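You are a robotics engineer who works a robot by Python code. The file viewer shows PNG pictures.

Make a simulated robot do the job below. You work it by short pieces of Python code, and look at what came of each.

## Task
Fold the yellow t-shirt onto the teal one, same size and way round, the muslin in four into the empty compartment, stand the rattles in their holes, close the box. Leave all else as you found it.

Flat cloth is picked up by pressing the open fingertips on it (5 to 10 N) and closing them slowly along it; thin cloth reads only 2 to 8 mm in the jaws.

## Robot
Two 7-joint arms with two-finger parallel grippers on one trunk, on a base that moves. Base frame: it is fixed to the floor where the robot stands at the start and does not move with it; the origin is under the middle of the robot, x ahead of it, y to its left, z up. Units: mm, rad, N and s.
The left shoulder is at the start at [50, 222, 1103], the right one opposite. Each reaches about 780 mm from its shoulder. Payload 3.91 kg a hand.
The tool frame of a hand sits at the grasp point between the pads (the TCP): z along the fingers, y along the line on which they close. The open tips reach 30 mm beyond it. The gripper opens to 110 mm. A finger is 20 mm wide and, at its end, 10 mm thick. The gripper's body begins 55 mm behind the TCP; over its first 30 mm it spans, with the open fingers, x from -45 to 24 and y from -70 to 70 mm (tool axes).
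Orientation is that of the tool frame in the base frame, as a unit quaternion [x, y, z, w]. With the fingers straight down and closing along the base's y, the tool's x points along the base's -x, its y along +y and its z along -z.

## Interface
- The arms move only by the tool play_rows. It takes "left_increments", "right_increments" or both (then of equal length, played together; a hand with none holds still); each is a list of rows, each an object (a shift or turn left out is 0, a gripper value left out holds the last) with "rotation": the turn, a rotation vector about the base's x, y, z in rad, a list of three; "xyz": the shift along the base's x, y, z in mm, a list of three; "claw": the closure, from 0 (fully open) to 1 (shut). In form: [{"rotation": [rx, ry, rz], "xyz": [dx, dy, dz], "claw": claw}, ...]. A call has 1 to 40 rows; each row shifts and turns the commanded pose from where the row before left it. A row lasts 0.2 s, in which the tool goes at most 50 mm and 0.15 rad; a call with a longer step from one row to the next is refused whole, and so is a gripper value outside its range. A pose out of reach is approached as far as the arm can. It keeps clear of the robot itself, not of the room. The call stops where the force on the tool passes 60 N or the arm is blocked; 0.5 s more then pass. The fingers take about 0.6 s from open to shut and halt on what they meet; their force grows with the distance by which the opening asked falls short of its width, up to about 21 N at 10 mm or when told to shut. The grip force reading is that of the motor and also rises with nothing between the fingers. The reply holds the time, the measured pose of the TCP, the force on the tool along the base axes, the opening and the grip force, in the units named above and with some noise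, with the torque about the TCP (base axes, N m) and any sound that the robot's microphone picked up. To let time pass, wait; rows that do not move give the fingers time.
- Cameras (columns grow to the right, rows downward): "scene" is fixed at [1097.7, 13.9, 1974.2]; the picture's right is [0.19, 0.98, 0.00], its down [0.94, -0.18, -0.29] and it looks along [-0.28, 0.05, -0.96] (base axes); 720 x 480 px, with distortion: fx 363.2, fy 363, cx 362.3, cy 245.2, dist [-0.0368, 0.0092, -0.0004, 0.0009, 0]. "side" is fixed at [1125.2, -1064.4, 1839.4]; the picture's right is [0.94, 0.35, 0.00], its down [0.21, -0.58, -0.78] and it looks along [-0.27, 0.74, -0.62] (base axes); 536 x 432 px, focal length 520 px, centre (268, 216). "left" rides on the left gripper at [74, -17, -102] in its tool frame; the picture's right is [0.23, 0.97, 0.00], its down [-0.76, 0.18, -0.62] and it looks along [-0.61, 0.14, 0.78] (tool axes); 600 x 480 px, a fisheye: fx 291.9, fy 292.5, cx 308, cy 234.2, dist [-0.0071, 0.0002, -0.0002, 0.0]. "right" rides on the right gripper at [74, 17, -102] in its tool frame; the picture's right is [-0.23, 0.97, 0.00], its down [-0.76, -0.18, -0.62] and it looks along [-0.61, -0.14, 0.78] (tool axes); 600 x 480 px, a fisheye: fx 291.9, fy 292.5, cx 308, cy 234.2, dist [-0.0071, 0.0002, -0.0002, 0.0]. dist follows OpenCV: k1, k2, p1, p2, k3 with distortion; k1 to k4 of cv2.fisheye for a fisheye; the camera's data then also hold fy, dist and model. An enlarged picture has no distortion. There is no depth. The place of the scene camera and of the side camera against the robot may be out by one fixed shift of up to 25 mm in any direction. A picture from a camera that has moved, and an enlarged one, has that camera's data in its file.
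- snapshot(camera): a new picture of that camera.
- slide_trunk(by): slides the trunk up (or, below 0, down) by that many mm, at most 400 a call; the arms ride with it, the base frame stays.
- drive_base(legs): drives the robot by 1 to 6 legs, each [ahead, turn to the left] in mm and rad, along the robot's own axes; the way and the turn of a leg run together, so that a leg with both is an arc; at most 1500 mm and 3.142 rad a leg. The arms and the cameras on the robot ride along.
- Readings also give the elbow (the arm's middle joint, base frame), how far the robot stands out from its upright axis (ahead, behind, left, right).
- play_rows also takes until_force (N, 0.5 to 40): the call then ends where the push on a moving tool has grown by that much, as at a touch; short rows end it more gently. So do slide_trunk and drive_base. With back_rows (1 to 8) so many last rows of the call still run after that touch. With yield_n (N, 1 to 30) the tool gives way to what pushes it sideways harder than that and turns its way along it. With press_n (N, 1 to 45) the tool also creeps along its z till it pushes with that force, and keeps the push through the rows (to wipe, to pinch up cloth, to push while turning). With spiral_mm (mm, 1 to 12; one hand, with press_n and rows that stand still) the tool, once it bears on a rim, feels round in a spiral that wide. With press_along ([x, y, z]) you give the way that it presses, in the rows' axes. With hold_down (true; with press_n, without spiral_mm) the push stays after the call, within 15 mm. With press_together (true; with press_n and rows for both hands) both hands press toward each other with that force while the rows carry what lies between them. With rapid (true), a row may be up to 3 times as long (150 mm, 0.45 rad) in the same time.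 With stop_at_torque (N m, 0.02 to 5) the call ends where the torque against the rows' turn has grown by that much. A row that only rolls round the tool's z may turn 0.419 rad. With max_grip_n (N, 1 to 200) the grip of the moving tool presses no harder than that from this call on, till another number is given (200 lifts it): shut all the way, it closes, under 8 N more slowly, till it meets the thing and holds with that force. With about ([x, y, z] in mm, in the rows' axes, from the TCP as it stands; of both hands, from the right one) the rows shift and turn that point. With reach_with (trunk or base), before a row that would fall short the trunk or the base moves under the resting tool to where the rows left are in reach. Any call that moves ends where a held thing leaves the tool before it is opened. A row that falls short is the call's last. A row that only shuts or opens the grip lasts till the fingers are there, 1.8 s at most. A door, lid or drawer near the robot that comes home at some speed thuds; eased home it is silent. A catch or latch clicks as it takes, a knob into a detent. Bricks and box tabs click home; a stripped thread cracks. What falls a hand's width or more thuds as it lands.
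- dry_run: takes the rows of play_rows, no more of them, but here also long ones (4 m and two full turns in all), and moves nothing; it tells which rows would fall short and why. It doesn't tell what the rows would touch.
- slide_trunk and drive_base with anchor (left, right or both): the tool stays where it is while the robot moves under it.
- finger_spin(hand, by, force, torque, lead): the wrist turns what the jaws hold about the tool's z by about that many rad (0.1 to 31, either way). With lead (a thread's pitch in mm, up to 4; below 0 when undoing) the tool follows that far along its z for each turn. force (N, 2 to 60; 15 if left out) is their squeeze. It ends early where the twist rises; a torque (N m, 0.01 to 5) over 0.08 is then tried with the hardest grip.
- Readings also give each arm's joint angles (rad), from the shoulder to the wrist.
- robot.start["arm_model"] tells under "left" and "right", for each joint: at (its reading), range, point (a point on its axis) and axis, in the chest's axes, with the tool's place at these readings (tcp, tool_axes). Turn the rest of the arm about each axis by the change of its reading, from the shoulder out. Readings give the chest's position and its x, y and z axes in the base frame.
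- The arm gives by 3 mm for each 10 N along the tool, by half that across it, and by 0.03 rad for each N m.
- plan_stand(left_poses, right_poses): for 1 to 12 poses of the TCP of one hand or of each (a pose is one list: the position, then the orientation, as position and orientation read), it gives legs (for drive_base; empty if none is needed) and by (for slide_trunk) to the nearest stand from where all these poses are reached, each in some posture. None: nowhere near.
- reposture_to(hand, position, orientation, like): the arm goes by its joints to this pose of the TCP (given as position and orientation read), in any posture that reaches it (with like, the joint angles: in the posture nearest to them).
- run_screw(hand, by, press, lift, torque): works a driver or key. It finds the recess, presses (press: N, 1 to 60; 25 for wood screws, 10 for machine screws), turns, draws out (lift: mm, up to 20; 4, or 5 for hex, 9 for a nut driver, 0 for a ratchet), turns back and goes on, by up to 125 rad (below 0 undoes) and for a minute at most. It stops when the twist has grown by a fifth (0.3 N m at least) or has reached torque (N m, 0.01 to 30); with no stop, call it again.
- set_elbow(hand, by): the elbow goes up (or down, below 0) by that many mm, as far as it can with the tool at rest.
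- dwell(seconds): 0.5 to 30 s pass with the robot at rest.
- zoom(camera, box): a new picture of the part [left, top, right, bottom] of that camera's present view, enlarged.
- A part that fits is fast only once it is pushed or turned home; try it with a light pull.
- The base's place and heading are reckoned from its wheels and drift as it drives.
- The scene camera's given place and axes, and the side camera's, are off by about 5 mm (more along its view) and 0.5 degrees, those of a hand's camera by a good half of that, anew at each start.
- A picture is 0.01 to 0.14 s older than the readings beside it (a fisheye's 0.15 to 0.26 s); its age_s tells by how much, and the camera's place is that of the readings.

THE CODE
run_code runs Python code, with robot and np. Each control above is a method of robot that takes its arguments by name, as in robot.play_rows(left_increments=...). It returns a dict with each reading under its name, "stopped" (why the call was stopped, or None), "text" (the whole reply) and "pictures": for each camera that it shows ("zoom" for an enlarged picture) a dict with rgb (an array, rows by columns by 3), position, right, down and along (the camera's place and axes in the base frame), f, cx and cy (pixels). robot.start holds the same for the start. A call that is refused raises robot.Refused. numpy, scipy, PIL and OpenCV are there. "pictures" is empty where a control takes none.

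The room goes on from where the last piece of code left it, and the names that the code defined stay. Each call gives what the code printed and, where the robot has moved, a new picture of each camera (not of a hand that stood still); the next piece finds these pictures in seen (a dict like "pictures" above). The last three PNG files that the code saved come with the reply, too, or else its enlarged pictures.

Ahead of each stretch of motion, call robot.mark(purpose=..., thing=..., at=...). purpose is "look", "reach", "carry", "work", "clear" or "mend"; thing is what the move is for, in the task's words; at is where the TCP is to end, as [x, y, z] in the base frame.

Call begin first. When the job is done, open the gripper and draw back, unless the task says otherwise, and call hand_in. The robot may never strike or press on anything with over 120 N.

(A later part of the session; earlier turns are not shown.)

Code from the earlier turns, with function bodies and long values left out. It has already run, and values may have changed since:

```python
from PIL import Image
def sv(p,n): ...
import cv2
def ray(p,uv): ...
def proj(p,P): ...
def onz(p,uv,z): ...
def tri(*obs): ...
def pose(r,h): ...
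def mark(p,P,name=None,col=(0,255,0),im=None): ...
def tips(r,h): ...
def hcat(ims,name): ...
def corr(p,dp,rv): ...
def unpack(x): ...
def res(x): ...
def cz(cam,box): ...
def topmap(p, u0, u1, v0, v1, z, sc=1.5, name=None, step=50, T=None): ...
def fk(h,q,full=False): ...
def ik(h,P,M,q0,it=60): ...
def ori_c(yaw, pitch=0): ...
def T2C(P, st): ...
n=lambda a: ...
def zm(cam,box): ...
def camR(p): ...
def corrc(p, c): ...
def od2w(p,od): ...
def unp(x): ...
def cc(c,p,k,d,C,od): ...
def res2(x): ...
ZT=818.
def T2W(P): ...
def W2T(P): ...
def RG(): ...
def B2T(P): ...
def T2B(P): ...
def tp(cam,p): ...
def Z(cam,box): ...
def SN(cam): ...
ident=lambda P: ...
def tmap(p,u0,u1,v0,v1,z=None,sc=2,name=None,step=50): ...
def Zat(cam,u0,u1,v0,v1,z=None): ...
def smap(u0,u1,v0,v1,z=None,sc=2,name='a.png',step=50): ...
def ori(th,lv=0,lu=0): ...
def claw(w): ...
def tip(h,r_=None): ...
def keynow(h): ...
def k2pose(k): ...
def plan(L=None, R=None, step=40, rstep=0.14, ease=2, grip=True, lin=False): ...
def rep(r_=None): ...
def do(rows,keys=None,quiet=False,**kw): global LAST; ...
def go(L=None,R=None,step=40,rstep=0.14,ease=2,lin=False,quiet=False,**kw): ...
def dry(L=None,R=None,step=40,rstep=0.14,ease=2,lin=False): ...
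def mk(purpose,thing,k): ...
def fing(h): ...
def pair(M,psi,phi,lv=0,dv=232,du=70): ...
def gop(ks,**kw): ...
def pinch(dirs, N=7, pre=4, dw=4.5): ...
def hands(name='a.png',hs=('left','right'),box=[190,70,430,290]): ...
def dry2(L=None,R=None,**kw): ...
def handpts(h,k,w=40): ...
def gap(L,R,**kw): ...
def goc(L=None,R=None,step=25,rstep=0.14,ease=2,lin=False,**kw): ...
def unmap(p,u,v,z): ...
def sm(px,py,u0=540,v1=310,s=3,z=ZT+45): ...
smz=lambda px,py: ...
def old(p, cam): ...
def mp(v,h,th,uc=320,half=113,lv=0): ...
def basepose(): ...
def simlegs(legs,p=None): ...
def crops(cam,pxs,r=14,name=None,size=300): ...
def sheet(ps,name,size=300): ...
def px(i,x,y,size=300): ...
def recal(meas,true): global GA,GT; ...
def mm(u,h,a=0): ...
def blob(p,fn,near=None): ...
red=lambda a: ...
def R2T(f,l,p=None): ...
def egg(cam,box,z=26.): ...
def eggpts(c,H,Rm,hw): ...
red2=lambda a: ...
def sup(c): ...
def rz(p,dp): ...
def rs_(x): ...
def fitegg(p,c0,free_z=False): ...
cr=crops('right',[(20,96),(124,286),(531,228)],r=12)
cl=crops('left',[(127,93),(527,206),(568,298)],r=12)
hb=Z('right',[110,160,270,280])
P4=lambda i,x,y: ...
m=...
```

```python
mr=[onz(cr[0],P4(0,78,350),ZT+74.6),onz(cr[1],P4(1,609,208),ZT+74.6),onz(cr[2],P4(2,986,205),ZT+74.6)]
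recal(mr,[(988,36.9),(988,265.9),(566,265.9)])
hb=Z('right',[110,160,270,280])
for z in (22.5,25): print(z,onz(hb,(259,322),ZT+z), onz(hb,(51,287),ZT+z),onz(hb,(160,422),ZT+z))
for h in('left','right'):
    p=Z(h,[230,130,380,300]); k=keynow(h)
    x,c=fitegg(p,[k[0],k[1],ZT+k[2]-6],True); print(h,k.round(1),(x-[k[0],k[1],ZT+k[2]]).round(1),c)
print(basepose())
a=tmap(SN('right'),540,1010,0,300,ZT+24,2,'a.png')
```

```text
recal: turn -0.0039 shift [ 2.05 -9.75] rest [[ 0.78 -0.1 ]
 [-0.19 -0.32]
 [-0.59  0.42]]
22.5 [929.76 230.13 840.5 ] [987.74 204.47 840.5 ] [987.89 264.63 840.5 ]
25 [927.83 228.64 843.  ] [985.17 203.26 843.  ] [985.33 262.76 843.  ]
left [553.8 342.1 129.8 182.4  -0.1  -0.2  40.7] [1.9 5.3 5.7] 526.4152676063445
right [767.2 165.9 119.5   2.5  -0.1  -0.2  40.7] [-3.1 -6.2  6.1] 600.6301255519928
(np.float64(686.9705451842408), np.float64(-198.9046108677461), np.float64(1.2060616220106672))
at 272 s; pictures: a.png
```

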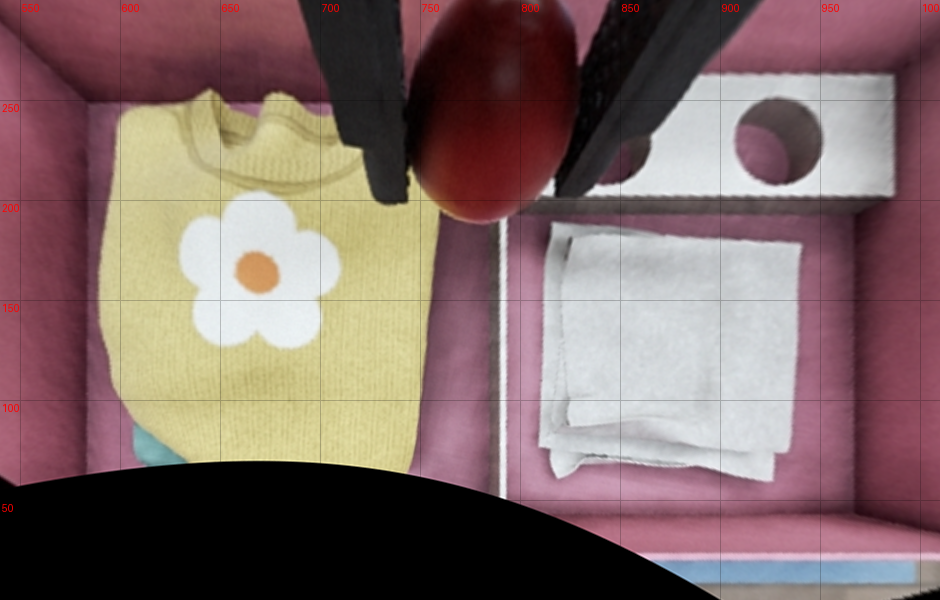

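```python
ims=[];EP={}
for h in('left','right'):
    p=Z(h,[230,140,380,290]); k=keynow(h);EP[h]=p
    uv=proj(p,eggpts([k[0],k[1],ZT+k[2]-6],57.5,20,20)); hull=cv2.convexHull(uv.astype(np.float32)).astype(np.int32)
    im=p['rgb'].copy(); cv2.polylines(im,[hull],True,(0,255,0),1); cv2.polylines(im,[blob(p,red2).astype(np.int32).reshape(-1,1,2)],True,(255,255,0),1)
    ims.append(Image.fromarray(im))
hcat(ims,'a.png')
```

```text
at 272 s; pictures: a.png
```

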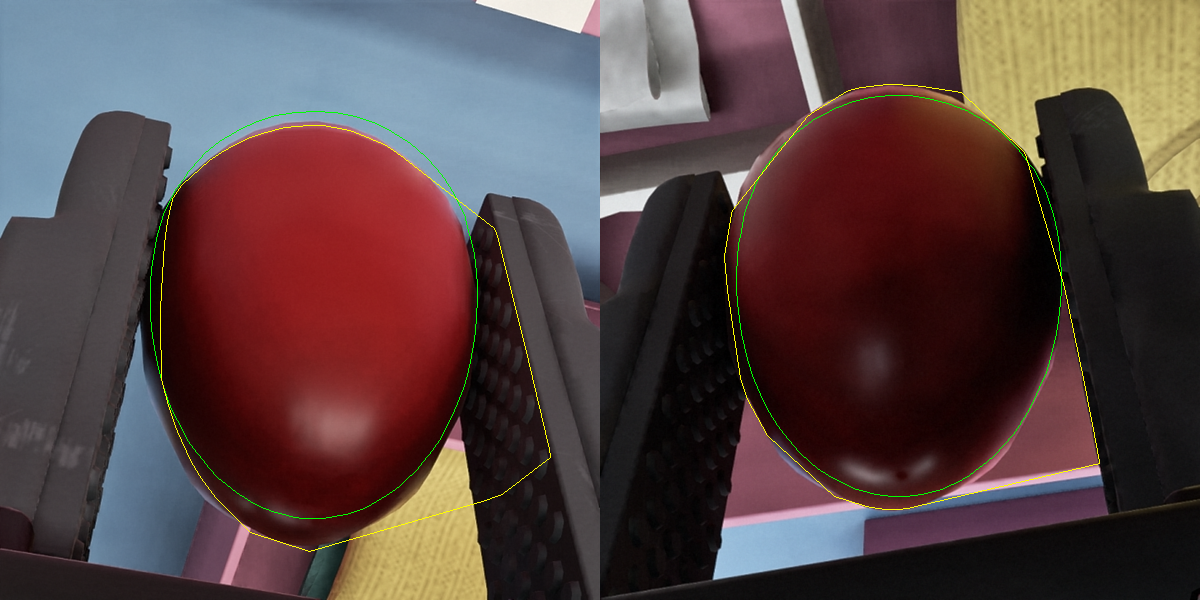

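```python
Rk=[(900,222,112,0,0,0),(928.5,229,88,0,0,0),(928.5,229,55,0,0,0)]
Lk=[(640,300,128,181,0,0),(670,285,126,180,0,0),(690,275,125,180,0,0)]
print(gap(Lk,Rk)); dry2(Lk,Rk)
mk('carry','rattle',Rk[-1])
go(Lk,Rk,step=35)
sv(Z('right',[190,70,430,290]),'a.png')
```

```text
[130, 129, 132, 137, 143, 144, 128, 122]
8 rows: every row is in reach
t 274.2 stopped None
  left [689.8 275.4 125.  180.3  -0.   -0.2  40.7] F [-1.3 -1.4  0.1] gf 12.0 q [1.735, 0.726, -1.614, 1.772, -1.438, 1.613, 1.415]
  right [928.  229.2  54.7   0.   -0.2   0.   40.7] F [ 0.3  1.4 -0.1] gf 10.4 q [1.618, 0.384, -1.698, 1.47, -1.515, 1.466, -2.428]
  > left joints allow a turn about the tool's z of: [4.363, -1.571]
  > right joints allow a turn about the tool's z of: [5.411, -0.524]
at 274 s; pictures: scene, right, left, side, a.png
```

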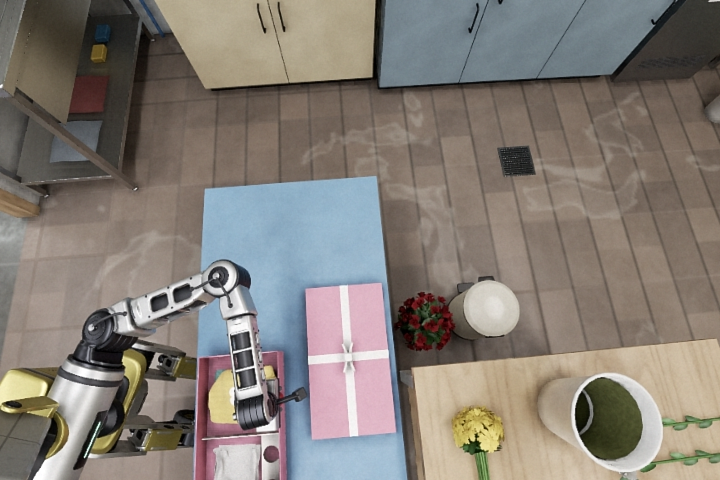

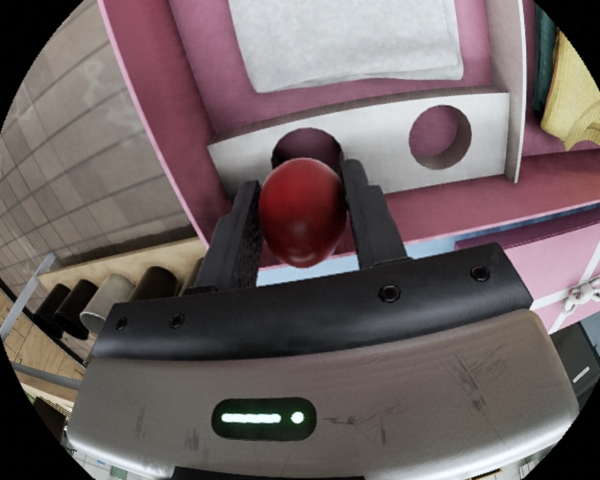

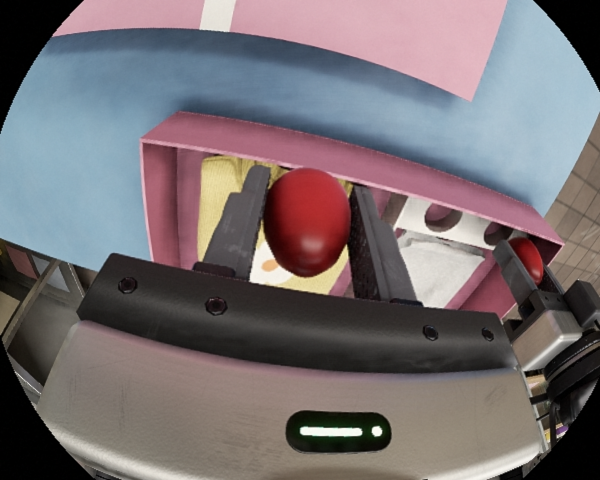

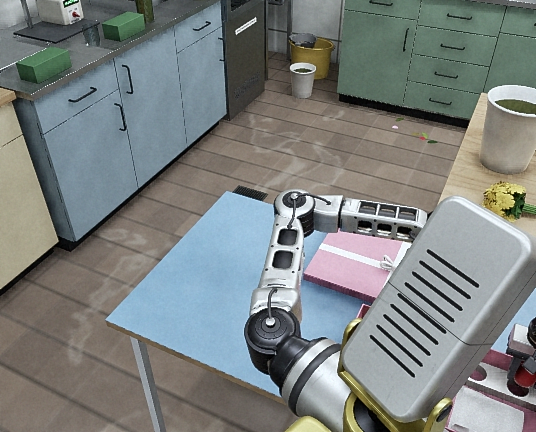

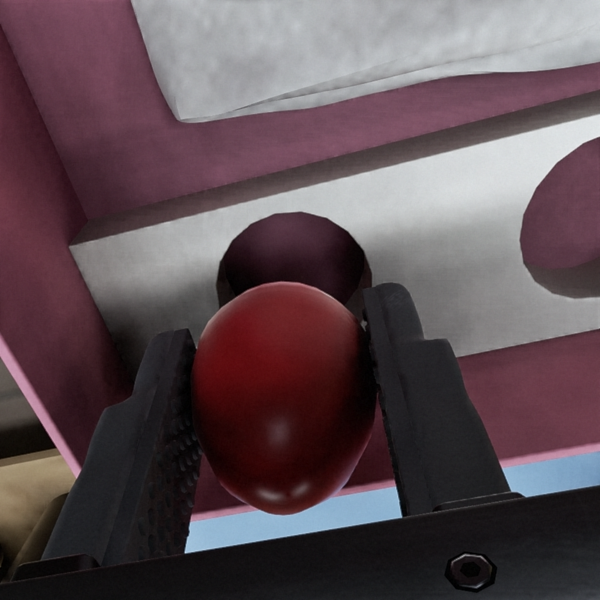

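```python
p2=Z('right',[190,70,430,290])
X,e=tri((hb,(51,287)),(p2,(69,246)));print(X-[0,0,ZT],e)
zr=X[2]
def circ(P):
    P=np.array(P)[:,:2];s=np.linalg.lstsq(np.c_[2*P,np.ones(len(P))],(P**2).sum(1),rcond=None)[0];return s[:2],np.sqrt(s[2]+s[:2]@s[:2])
for z in (ZT+22.5,zr):
    print(circ([onz(p2,q,z) for q in [(217,290),(220,264),(232,239),(252,222),(277,213),(301,212),(328,219),(350,232),(365,253),(372,279)]]),
      circ([onz(p2,q,z) for q in [(598,137),(570,150),(545,174),(528,204),(520,235),(524,265),(534,282),(555,294),(590,298)]]))
sv(tmap(SN('right'),780,1000,170,280,zr,4,step=20),'x.png') if False else tmap(SN('right'),780,1000,170,280,zr,4,'a.png',20)
```

```text
[980.16 200.63  29.94] [0.2, 0.2]
(array([926.12, 229.59]), np.float64(22.473520983879528)) (array([840.17, 229.81]), np.float64(22.47881995941631))
(array([925.37, 226.31]), np.float64(21.45755338761368)) (array([843.3 , 226.51]), np.float64(21.462612810609222))
at 274 s; pictures: a.png
```

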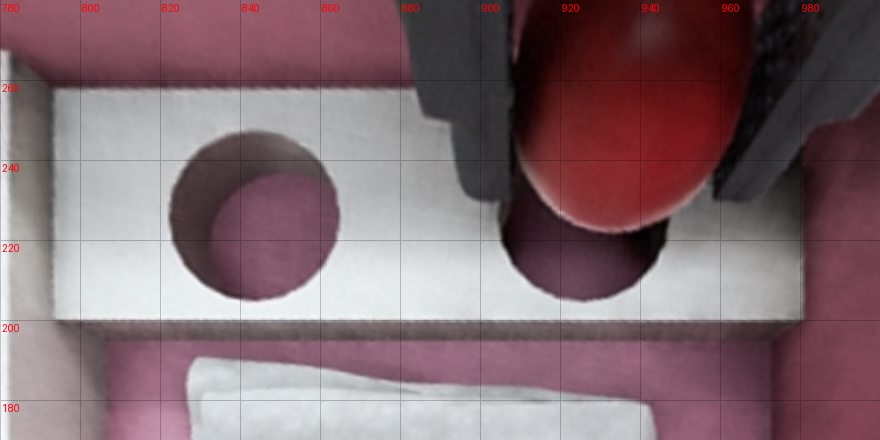

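```python
mk('carry','rattle',(925.8,229.3,24,0))
go(R=[(926,229.3,42,0,0,0),(925.8,229.3,24,0,0,0)],step=5,ease=1,until_force=5)
sv(Z('right',[190,70,430,290]),'a.png')
```

```text
t 276.7 stopped stopped in row 8 (right hand): the force on the tool changed by as much as was asked; the commanded pose now lies on the row's line, as far along as the tool got
  left [689.6 275.4 125.1 180.3  -0.   -0.2  40.7] F [-2.  -1.4 -0.8] gf 11.8 q [1.735, 0.728, -1.614, 1.772, -1.438, 1.613, 1.414]
  right [926.6 229.6  26.9   0.   -0.2   0.   40.7] F [ 1.7  1.2 -0.3] gf 10.6 q [1.569, 0.375, -1.723, 1.456, -1.553, 1.421, -2.426]
  > right joints allow a turn about the tool's z of: [5.411, -0.524]
  > stopped in row 8 (right hand): the force on the tool changed by as much as was asked; the commanded pose now lies on the row's line, as far along as the tool got
at 277 s; pictures: scene, right, side, a.png
```

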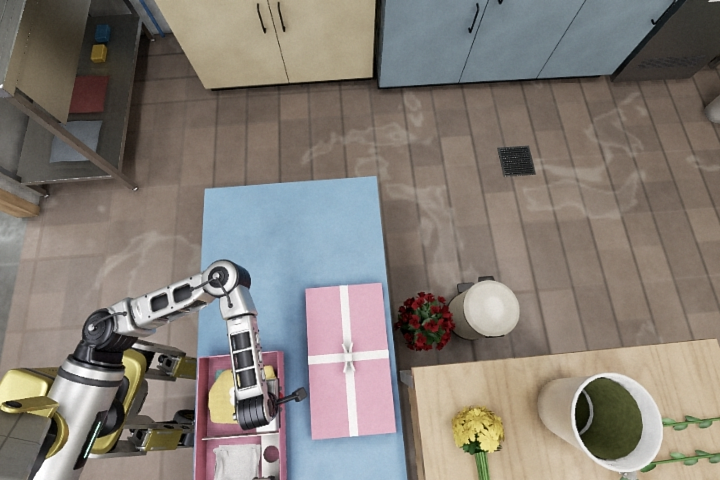

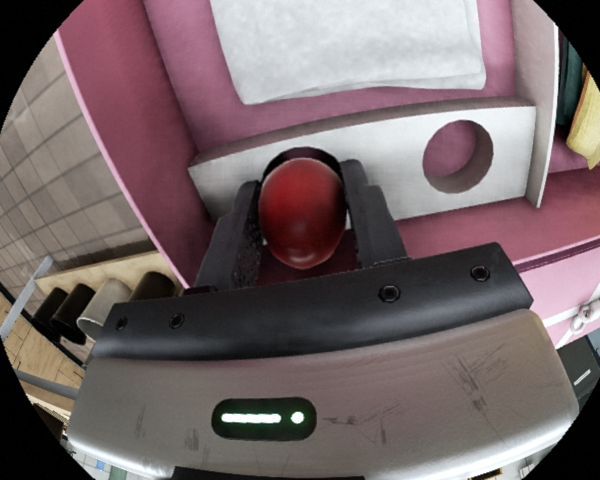

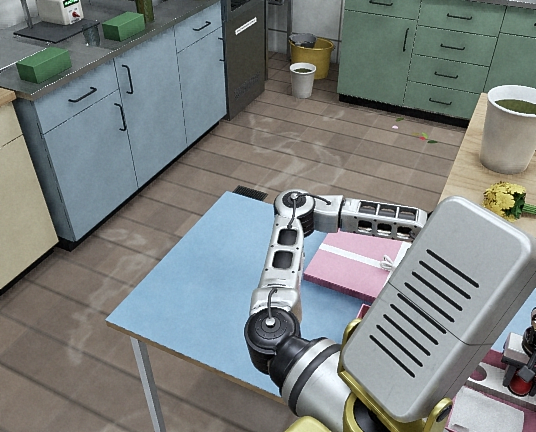

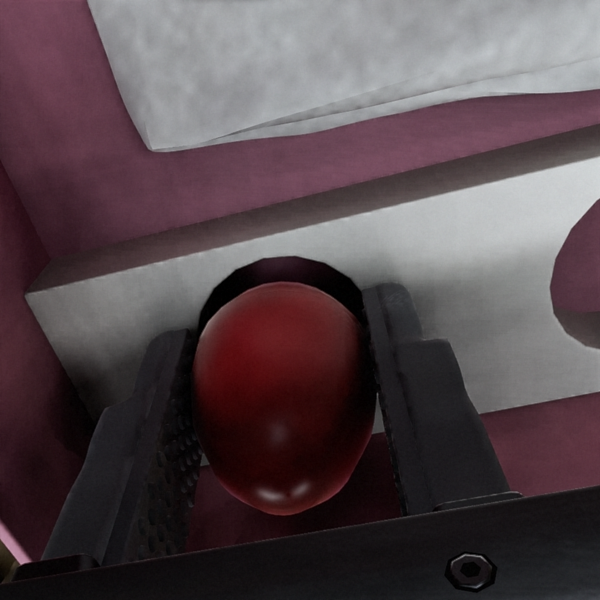

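```python
rep()
p3=Z('right',[190,70,430,290])
for z in (24,26.5):
    print(z,circ([onz(p3,q,ZT+z) for q in [(198,322),(213,292),(234,271),(260,259),(292,257),(322,262),(347,275),(362,292)]]),onz(p3,(26,294),ZT+z))
print(tri((p2,(69,246)),(p3,(26,294)))[0]-[0,0,ZT])
tmap(SN('right'),780,1000,170,280,ZT+26.5,4,'a.png',20)
```

```text
t 276.7 stopped stopped in row 8 (right hand): the force on the tool changed by as much as was asked; the commanded pose now lies on the row's line, as far along as the tool got
  left [689.6 275.4 125.1 180.3  -0.   -0.2  40.7] F [-2.  -1.4 -0.8] gf 11.8 q [1.735, 0.728, -1.614, 1.772, -1.438, 1.613, 1.414]
  right [926.6 229.6  26.9   0.   -0.2   0.   40.7] F [ 1.7  1.2 -0.3] gf 10.6 q [1.569, 0.375, -1.723, 1.456, -1.553, 1.421, -2.426]
  > right joints allow a turn about the tool's z of: [5.411, -0.524]
  > stopped in row 8 (right hand): the force on the tool changed by as much as was asked; the commanded pose now lies on the row's line, as far along as the tool got
24 (array([926.76, 230.58]), np.float64(22.748988197919694)) [984.21 202.96 842.  ]
26.5 (array([926.42, 229.22]), np.float64(22.32824550052697)) [982.81 202.12 844.5 ]
[977.3  198.72  36.35]
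at 277 s; pictures: a.png
```

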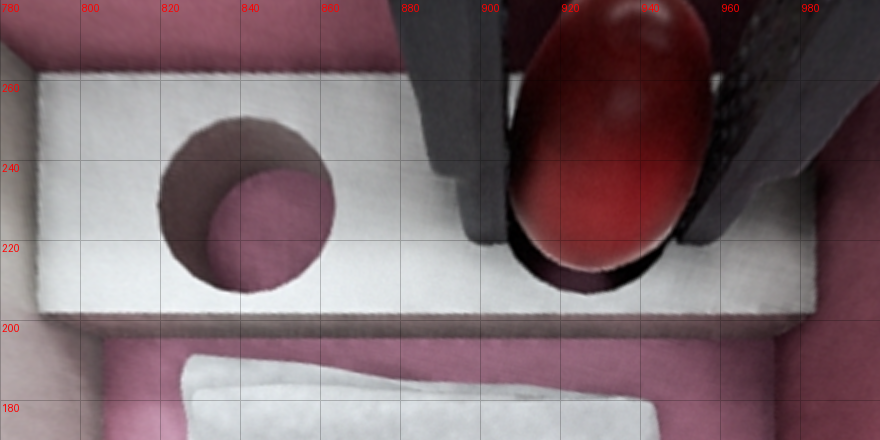

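```python
mk('clear','rattle',(926.6,229.6,28,0))
r=[{'xyz':[0,0,0.4],'claw':claw(44.5)},{'xyz':[0,0,0.3],'claw':claw(45)},{'claw':claw(45)},{'claw':claw(48)}]
do({'right_increments':r})
sv(Z('right',[190,70,430,290]),'a.png')
```

```text
t 278.0 stopped None
  left [689.6 275.4 125.1 180.3  -0.   -0.2  40.7] F [-2.  -1.3 -0.7] gf 12.4 q [1.735, 0.728, -1.614, 1.772, -1.438, 1.613, 1.414]
  right [926.6 229.6  26.9   0.   -0.2   0.   47.5] F [ 1.4  1.4 -0.3] gf 0.0 q [1.569, 0.375, -1.723, 1.456, -1.553, 1.421, -2.426]
  > right joints allow a turn about the tool's z of: [5.411, -0.524]
at 278 s; pictures: scene, right, side, a.png
```

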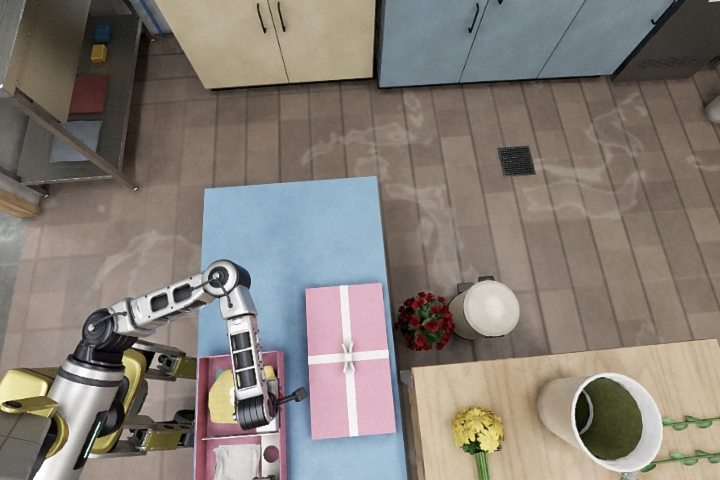

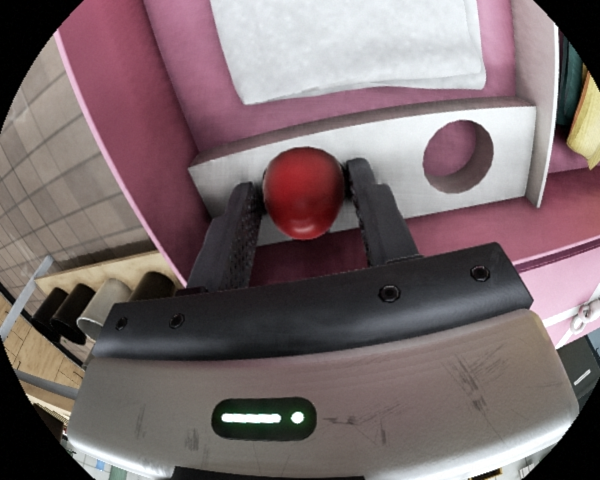

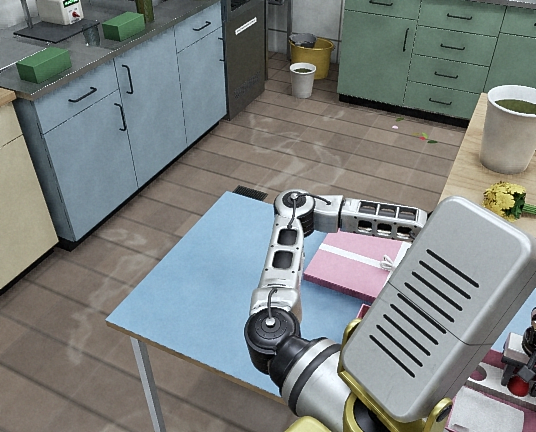

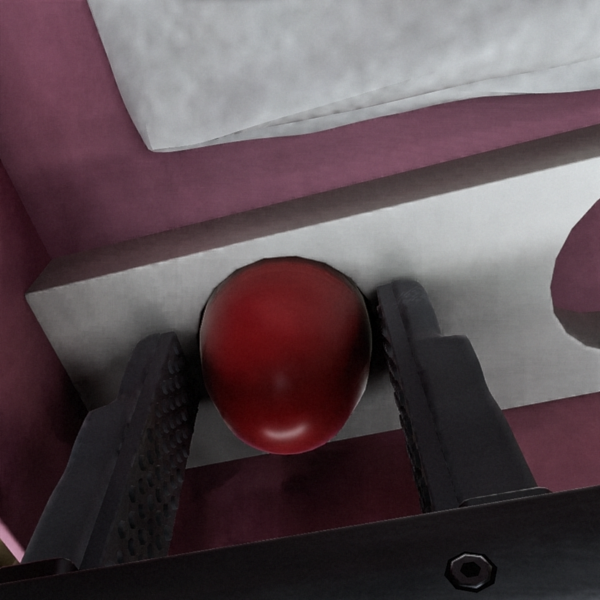

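```python
Rk=[(926.6,229.6,70,0,0,0,52),(940,215,108,2,0,0,60),(1000,120,115,10,0,0,70),(1035,50,105,16,0,0,70),(1045,30,100,18,0,0,70)]
Lk=[(700,272,125,180,0,0),(735,260,122,180,0,0),(815,236,108,180,0,0),(841,230,85,180,0,0),(841,230,55,180,0,0)]
print(gap(Lk,Rk)); dry2(Lk,Rk)
```

```text
[121, 112, 93, 75, 66, 69, 88, 119, 143, 151]
10 rows: every row is in reach
at 278 s; pictures: scene, side
```

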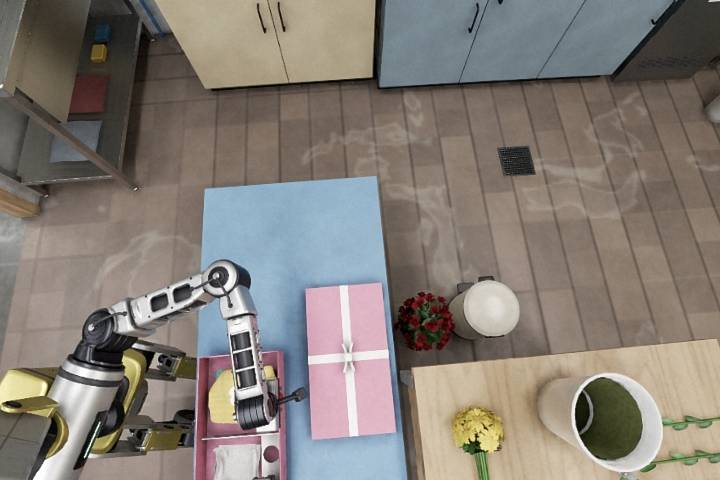

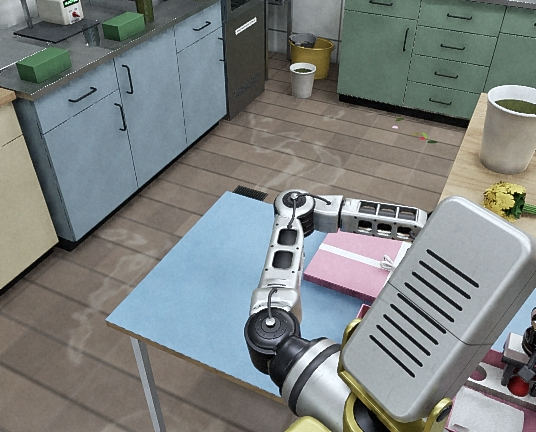

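```python
mk('carry','rattle',Lk[-1])
go(Lk,Rk,step=32)
pl2=Z('left',[190,70,430,290]); sv(pl2,'a.png')
```

```text
t 280.9 stopped None
  left [841.2 229.9  54.7 179.8   0.    0.3  40.7] F [-1.  -0.4 -0.1] gf 12.7 q [1.597, 0.244, -1.665, 1.489, -1.538, 1.48, 1.602]
  right [1045.1   29.5  100.8   18.     0.4   -0.    68.8] F [ 1.1  0.6 -0.2] gf 0.1 q [1.738, 1.196, -1.649, 2.234, -1.478, 1.588, -2.782]
  > left joints allow a turn about the tool's z of: [4.538, -1.396]
  > right joints allow a turn about the tool's z of: [5.76, -0.175]
at 281 s; pictures: scene, right, left, side, a.png
```

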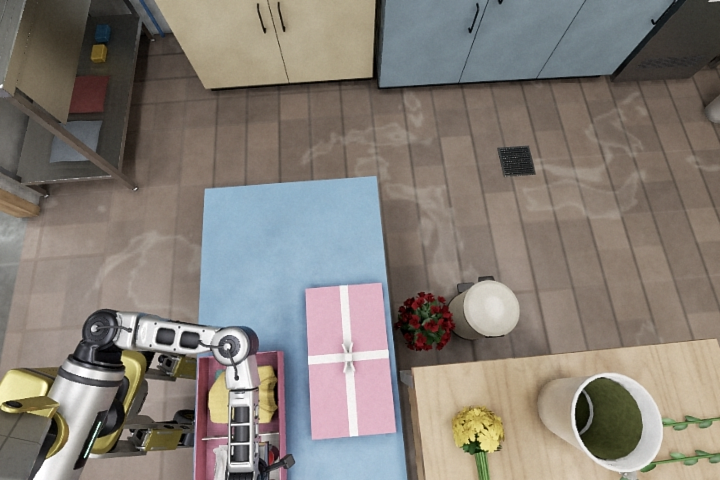

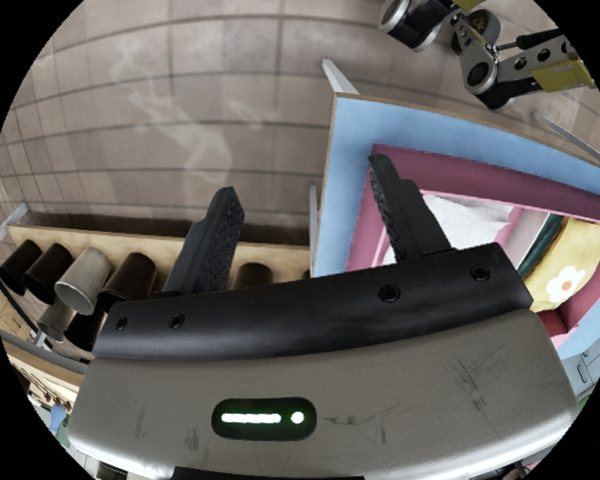

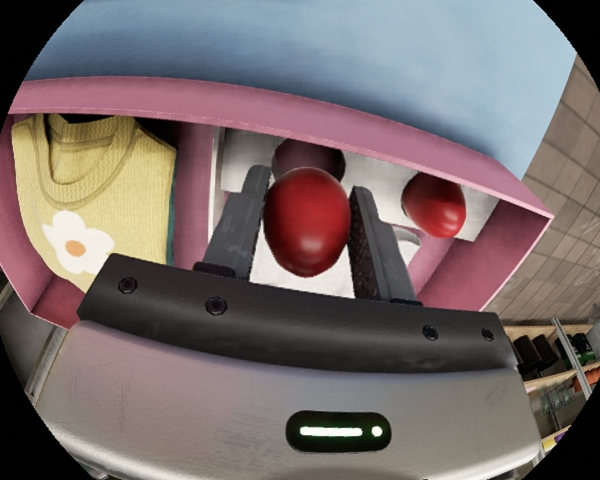

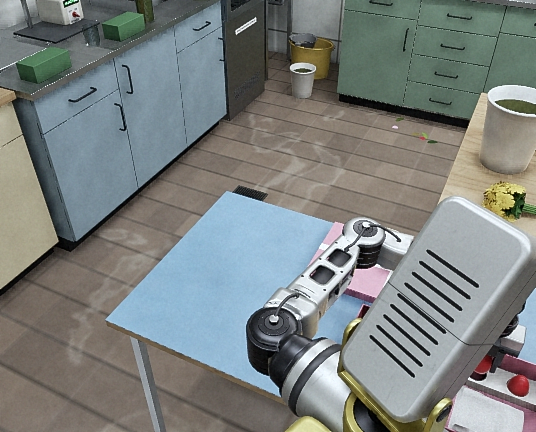

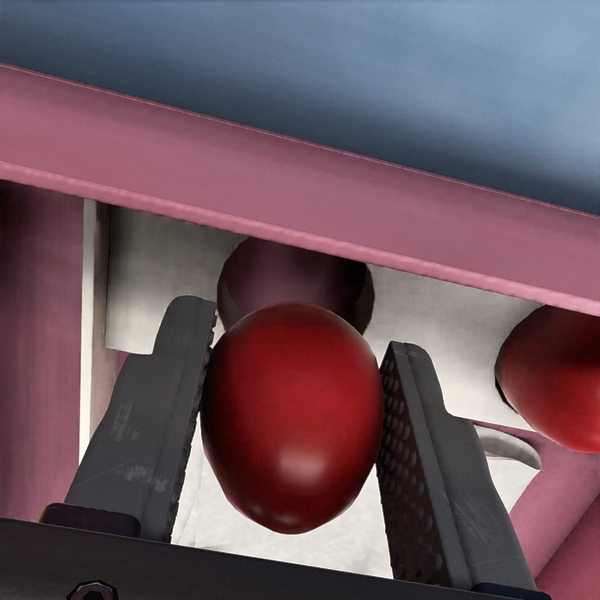

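```python
print(circ([onz(pl2,q,ZT+26.5) for q in [(224,326),(217,305),(218,280),(229,255),(247,238),(366,264),(374,290),(372,315),(363,333)]]))
print(onz(pl2,(106,346),ZT+26.5))
cA=crops('left',[(554,217),(30,314)],r=14); sheet(cA,'a.png',600)
LS1=SN('left')
```

```text
(array([841.41, 230.77]), np.float64(22.167403050435492))
[790.03 204.58 844.5 ]
at 281 s; pictures: a.png
```

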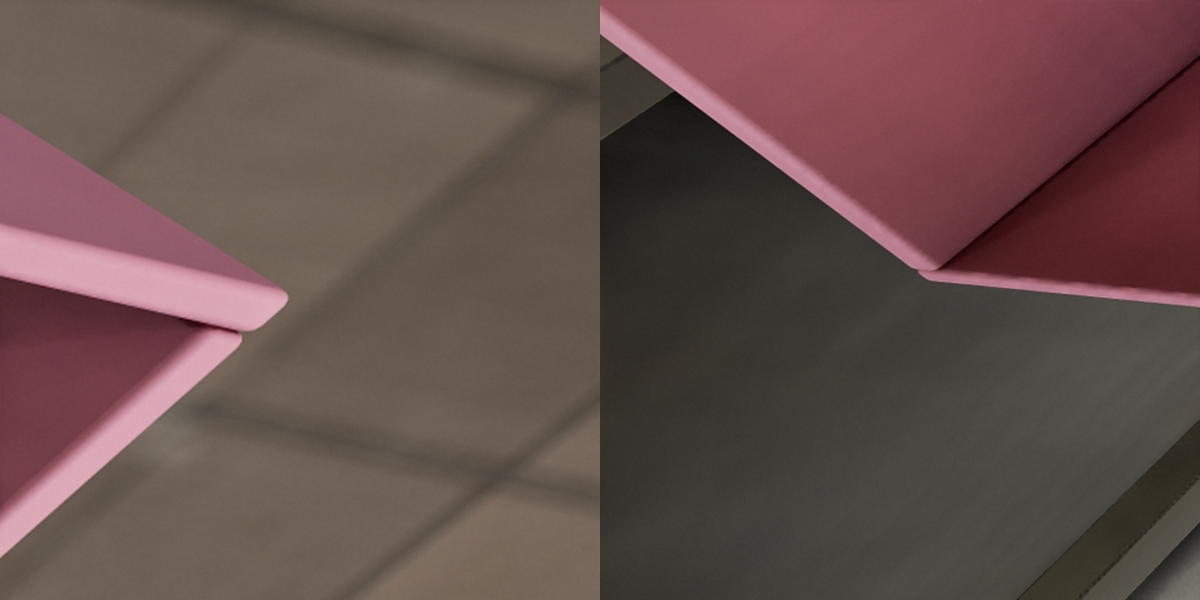

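```python
CORL=[(cA[0],(291,296)),(cA[1],(330,281))]
print([onz(p,q,ZT+76).round(1) for p,q in CORL])
mk('carry','rattle',(841.5,232,27,180))
go(L=[(841.5,232,42,180,0,0),(841.5,232,27,180,0,0)],step=5,ease=1,until_force=5)
pl3=Z('left',[190,70,430,290]); sv(pl3,'a.png')
```

```text
[array([986.4, 265.9, 894. ]), array([570.6,  44.5, 894. ])]
t 282.6 stopped None
  left [841.2 232.4  27.4 180.3  -0.   -0.2  40.7] F [-0.8 -1.4  0.6] gf 12.2 q [1.553, 0.232, -1.696, 1.463, -1.574, 1.443, 1.6]
  right [1044.8   29.7  100.7   18.     0.4   -0.2   68.8] F [ 1.   0.8 -0.2] gf 0.1 q [1.737, 1.194, -1.649, 2.234, -1.478, 1.587, -2.78]
  > left joints allow a turn about the tool's z of: [4.538, -1.396]
at 283 s; pictures: scene, left, side, a.png
```

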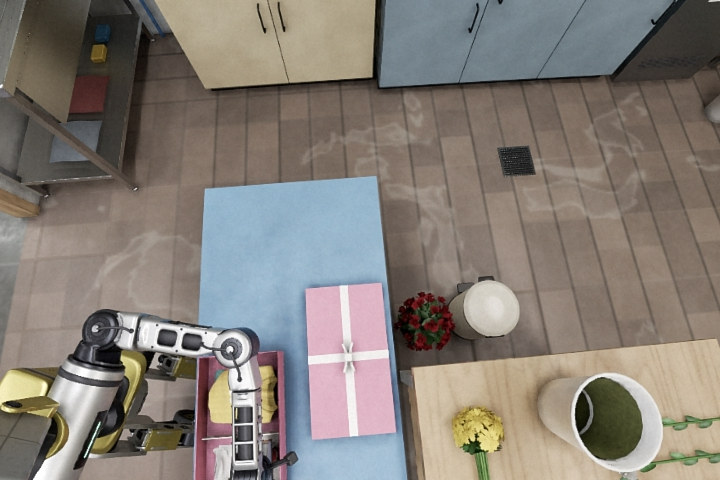

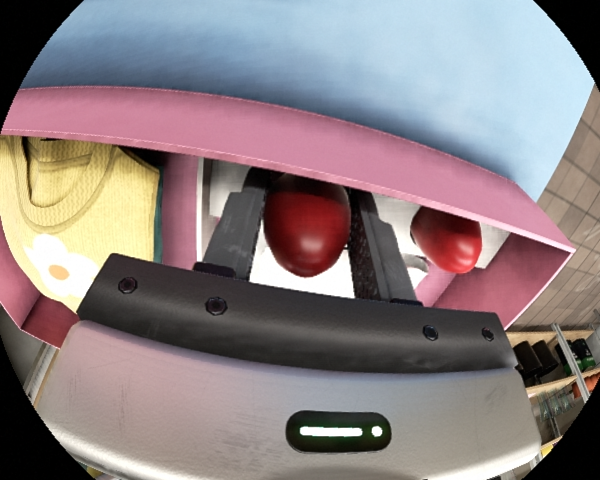

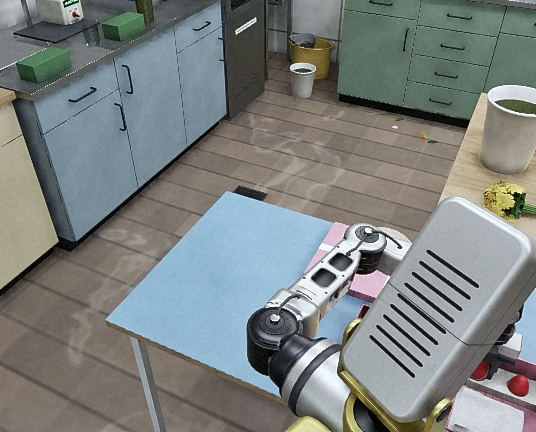

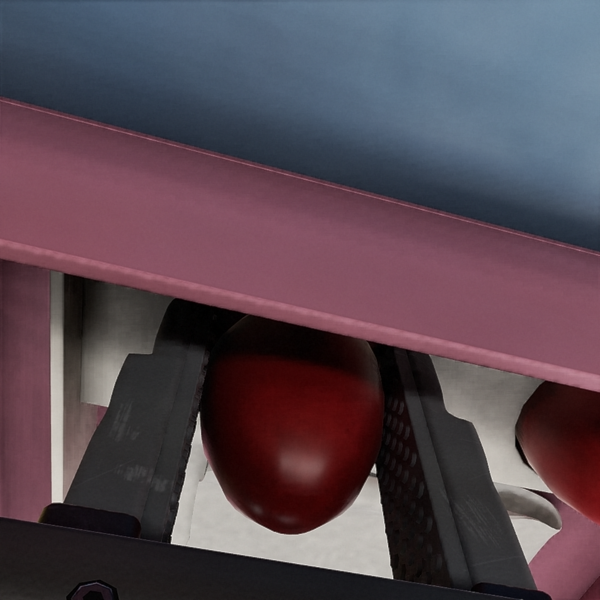

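```python
mk('clear','rattle',(841.3,232.3,27.4,180))
r=[{'claw':claw(44.5)},{'claw':claw(45)},{'claw':claw(45)},{'claw':claw(48)}]
do({'left_increments':r})
hcat([Image.fromarray(Z('left',[190,110,510,330])['rgb']),Image.fromarray(Z('side',[456,340,536,420])['rgb'])],'a.png')
```

```text
t 283.7 stopped None
  left [841.3 232.5  27.4 180.3  -0.   -0.2  47.5] F [-1.9 -1.2  1.1] gf 0.0 q [1.553, 0.232, -1.696, 1.463, -1.574, 1.443, 1.6]
  right [1044.8   29.6  100.7   17.9    0.4   -0.2   68.8] F [ 1.   0.7 -0.3] gf 0.1 q [1.737, 1.194, -1.649, 2.234, -1.478, 1.587, -2.78]
  > left joints allow a turn about the tool's z of: [4.538, -1.396]
at 284 s; pictures: scene, left, side, a.png
```

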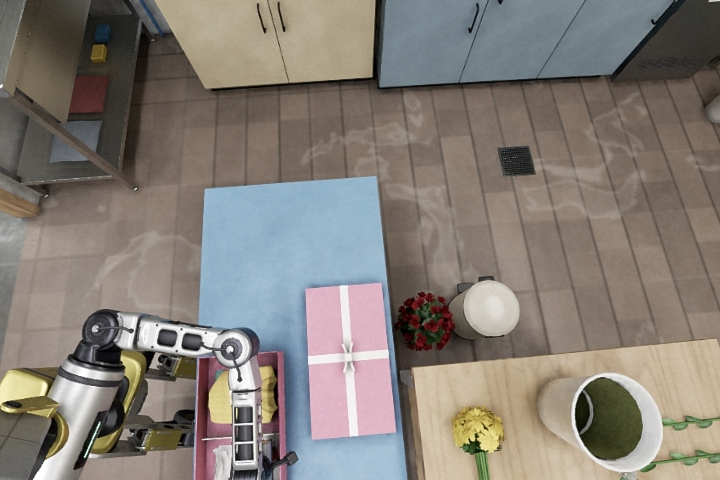

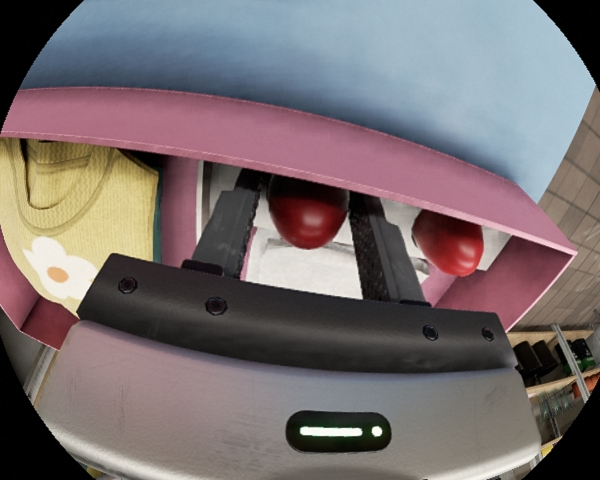

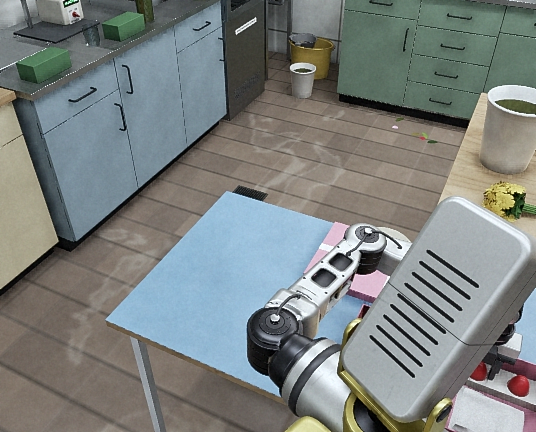

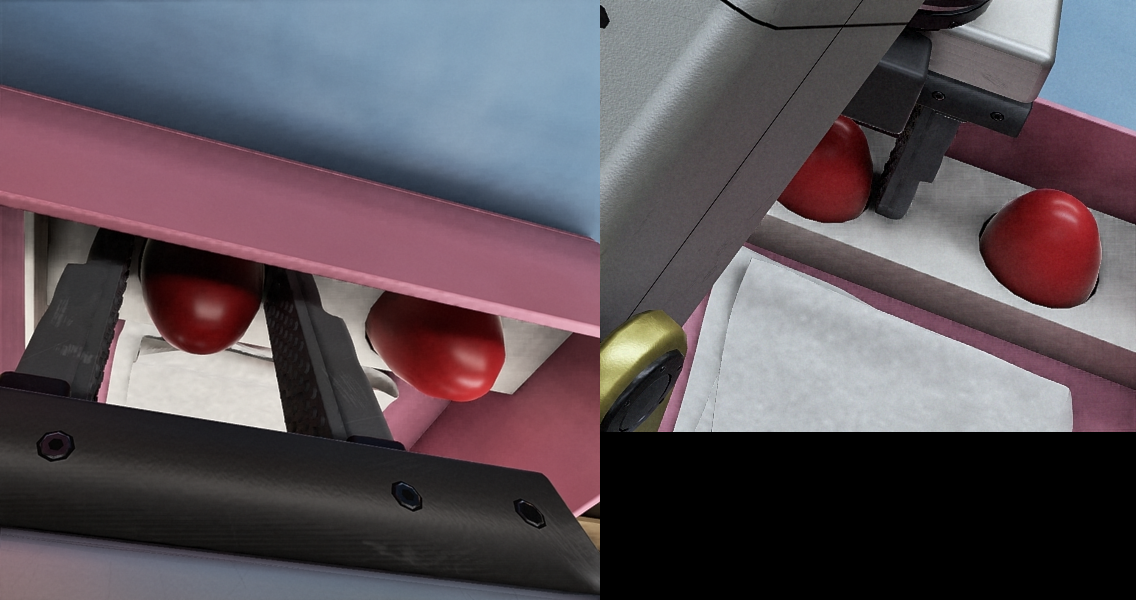

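```python
pl4=Z('left',[190,70,430,290])
print(np.abs(pl4['rgb'][:240].astype(int)-pl3['rgb'][:240].astype(int)).mean(), pl4['position']-pl3['position'])
cB=crops('left',[(577,253),(21,330)],r=14); sheet(cB,'a.png',600)
hcat([Image.fromarray(pl3['rgb']),Image.fromarray(pl4['rgb'])],'b.png')
smap(530,660,410,510,ZT+40,7,'c.png',10)
```

```text
8.265009259259259 [ 0.   0.  -0.1]
at 284 s; pictures: a.png, b.png, c.png
```

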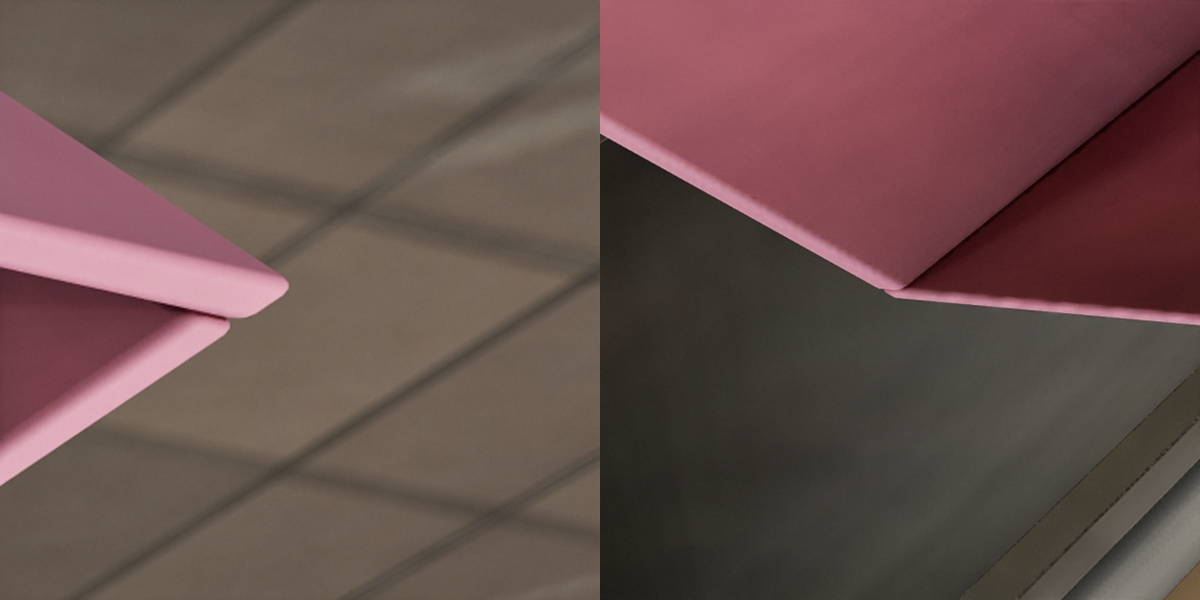

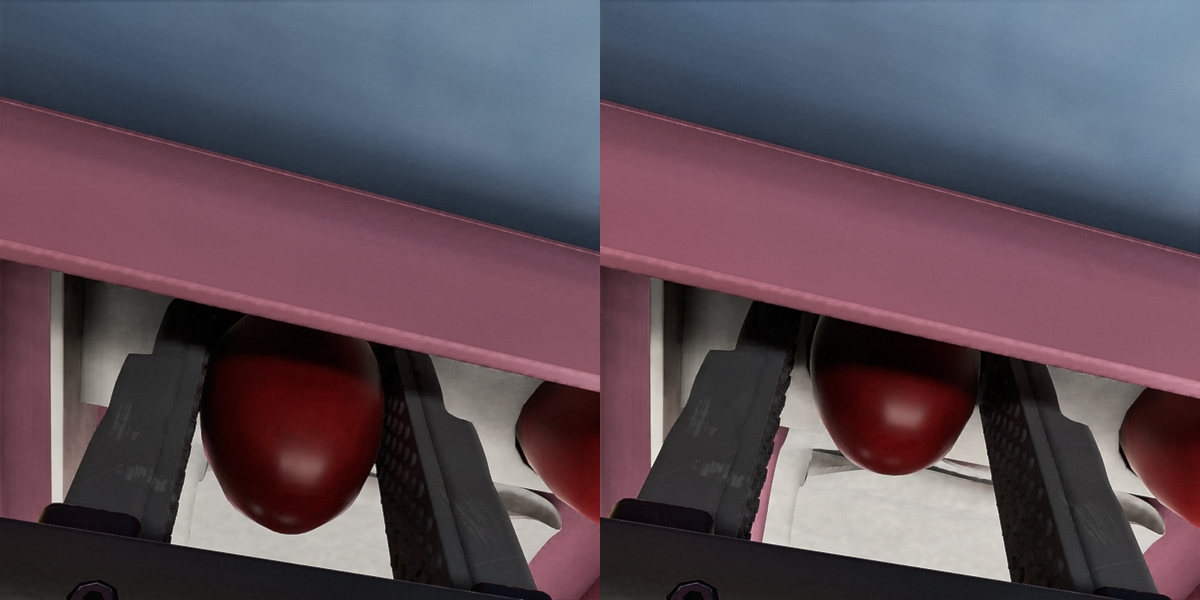

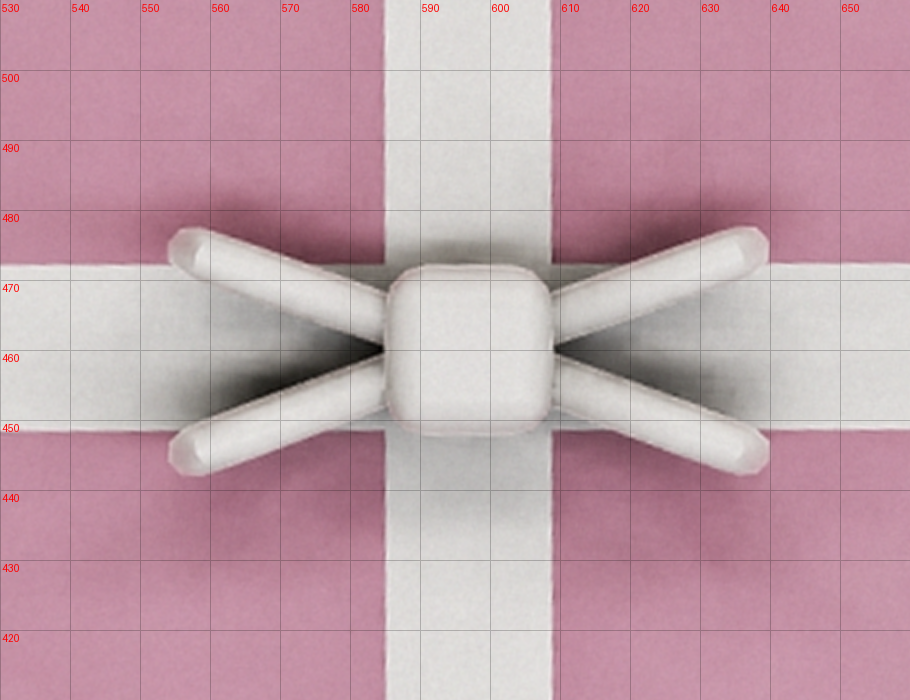

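```python
CORL2=[(cB[0],(291,284)),(cB[1],(298,298))]
for z in (72,74,76): print(z,[onz(p,q,ZT+z).round(1)[:2] for p,q in CORL2])
print('bottom/rim of far wall',[onz(pl4,q,ZT+1.3).round(1)[:2] for q in[(0,101),(300,180),(599,255)]],[onz(pl4,q,ZT+74).round(1)[:2] for q in[(0,246),(300,318),(599,378)]])
ps_=SN('scene'); print(ps_['position']-[0,0,ZT])
pts=[(381.7,340.4,23),(381.7,579.7,23),(812,579.7,23),(812,340.4,23),(566,36.9,74),(566,265.9,74)]
uv=proj(ps_,np.array(pts)+[0,0,ZT]); print(uv.round())
cS=crops('scene',[tuple(q) for q in uv.round().astype(int).tolist()],r=8)
sheet(cS[:3],'a.png',400);sheet(cS[3:],'b.png',400)
print([p['f'] for p in cS])
```

```text
72 [array([996.3, 263.4]), array([557.1,  30.2])]
74 [array([992.3, 264.4]), array([563.3,  36.6])]
76 [array([988.2, 265.4]), array([569.6,  43.1])]
bottom/rim of far wall [array([764.2, 266.3]), array([834.6, 265.6]), array([916.1, 265.7])] [array([790.7, 266. ]), array([834.2, 265. ]), array([884. , 265.9])]
[ 592.81  496.96 1146.35]
[[305. 289.]
 [382. 283.]
 [396. 432.]
 [311. 440.]
 [199. 357.]
 [279. 351.]]
[5466.1, 5466.1, 5466.1, 5466.1, 5466.1, 5466.1]
at 284 s; pictures: a.png, b.png
```

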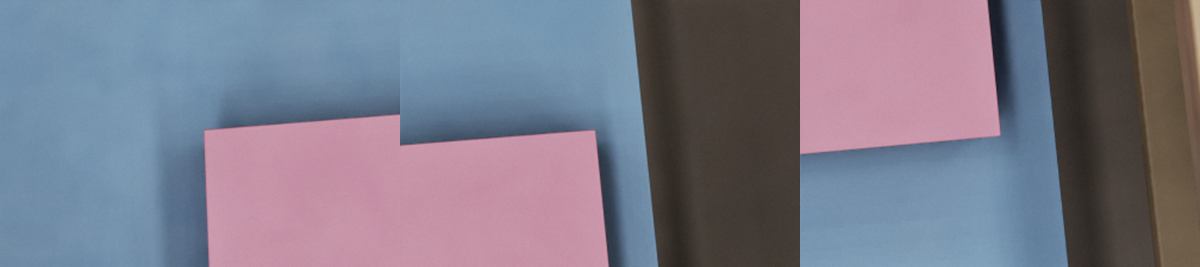

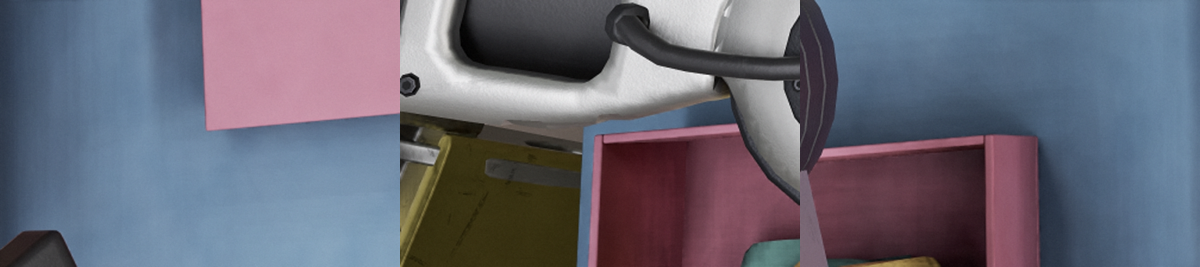

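```python
q=[(204.5,129.5),(195,130),(200,135.5),(206.5,130),(194,135),(193,135)]
for zl in (23,26):
    A=np.array([onz(p,np.array(x)*1.8,ZT+zl) for p,x in zip(cS[:4],q[:4])]); print(zl,A[:,:2].round(1).tolist(),[round(np.linalg.norm(A[i]-A[(i+1)%4]),1) for i in range(4)],A.mean(0))
B=np.array([onz(p,np.array(x)*1.8,ZT+74.5) for p,x in zip(cS[4:],q[4:])]); print(B,np.linalg.norm(B[0]-B[1]))
print('box foot',onz(cS[5],(237*1.8,135*1.8),ZT+1.3))
hcat([Image.fromarray(cS[4]['rgb']),Image.fromarray(cS[5]['rgb'])],'a.png')
sv(Z('side',[290,215,400,310]),'b.png')
```

```text
23 [[381.6, 340.9], [381.4, 578.8], [811.8, 579.4], [812.0, 341.7]] [np.float64(237.9), np.float64(430.3), np.float64(237.8), np.float64(430.4)] [596.72 460.18 841.  ]
26 [[382.2, 341.3], [382.0, 578.5], [811.2, 579.2], [811.5, 342.1]] [np.float64(237.2), np.float64(429.2), np.float64(237.1), np.float64(429.3)] [596.71 460.28 844.  ]
[[565.44  35.36 892.5 ]
 [565.55 263.51 892.5 ]] 228.14603821582853
box foot [564.95 263.4  819.3 ]
at 284 s; pictures: a.png, b.png
```

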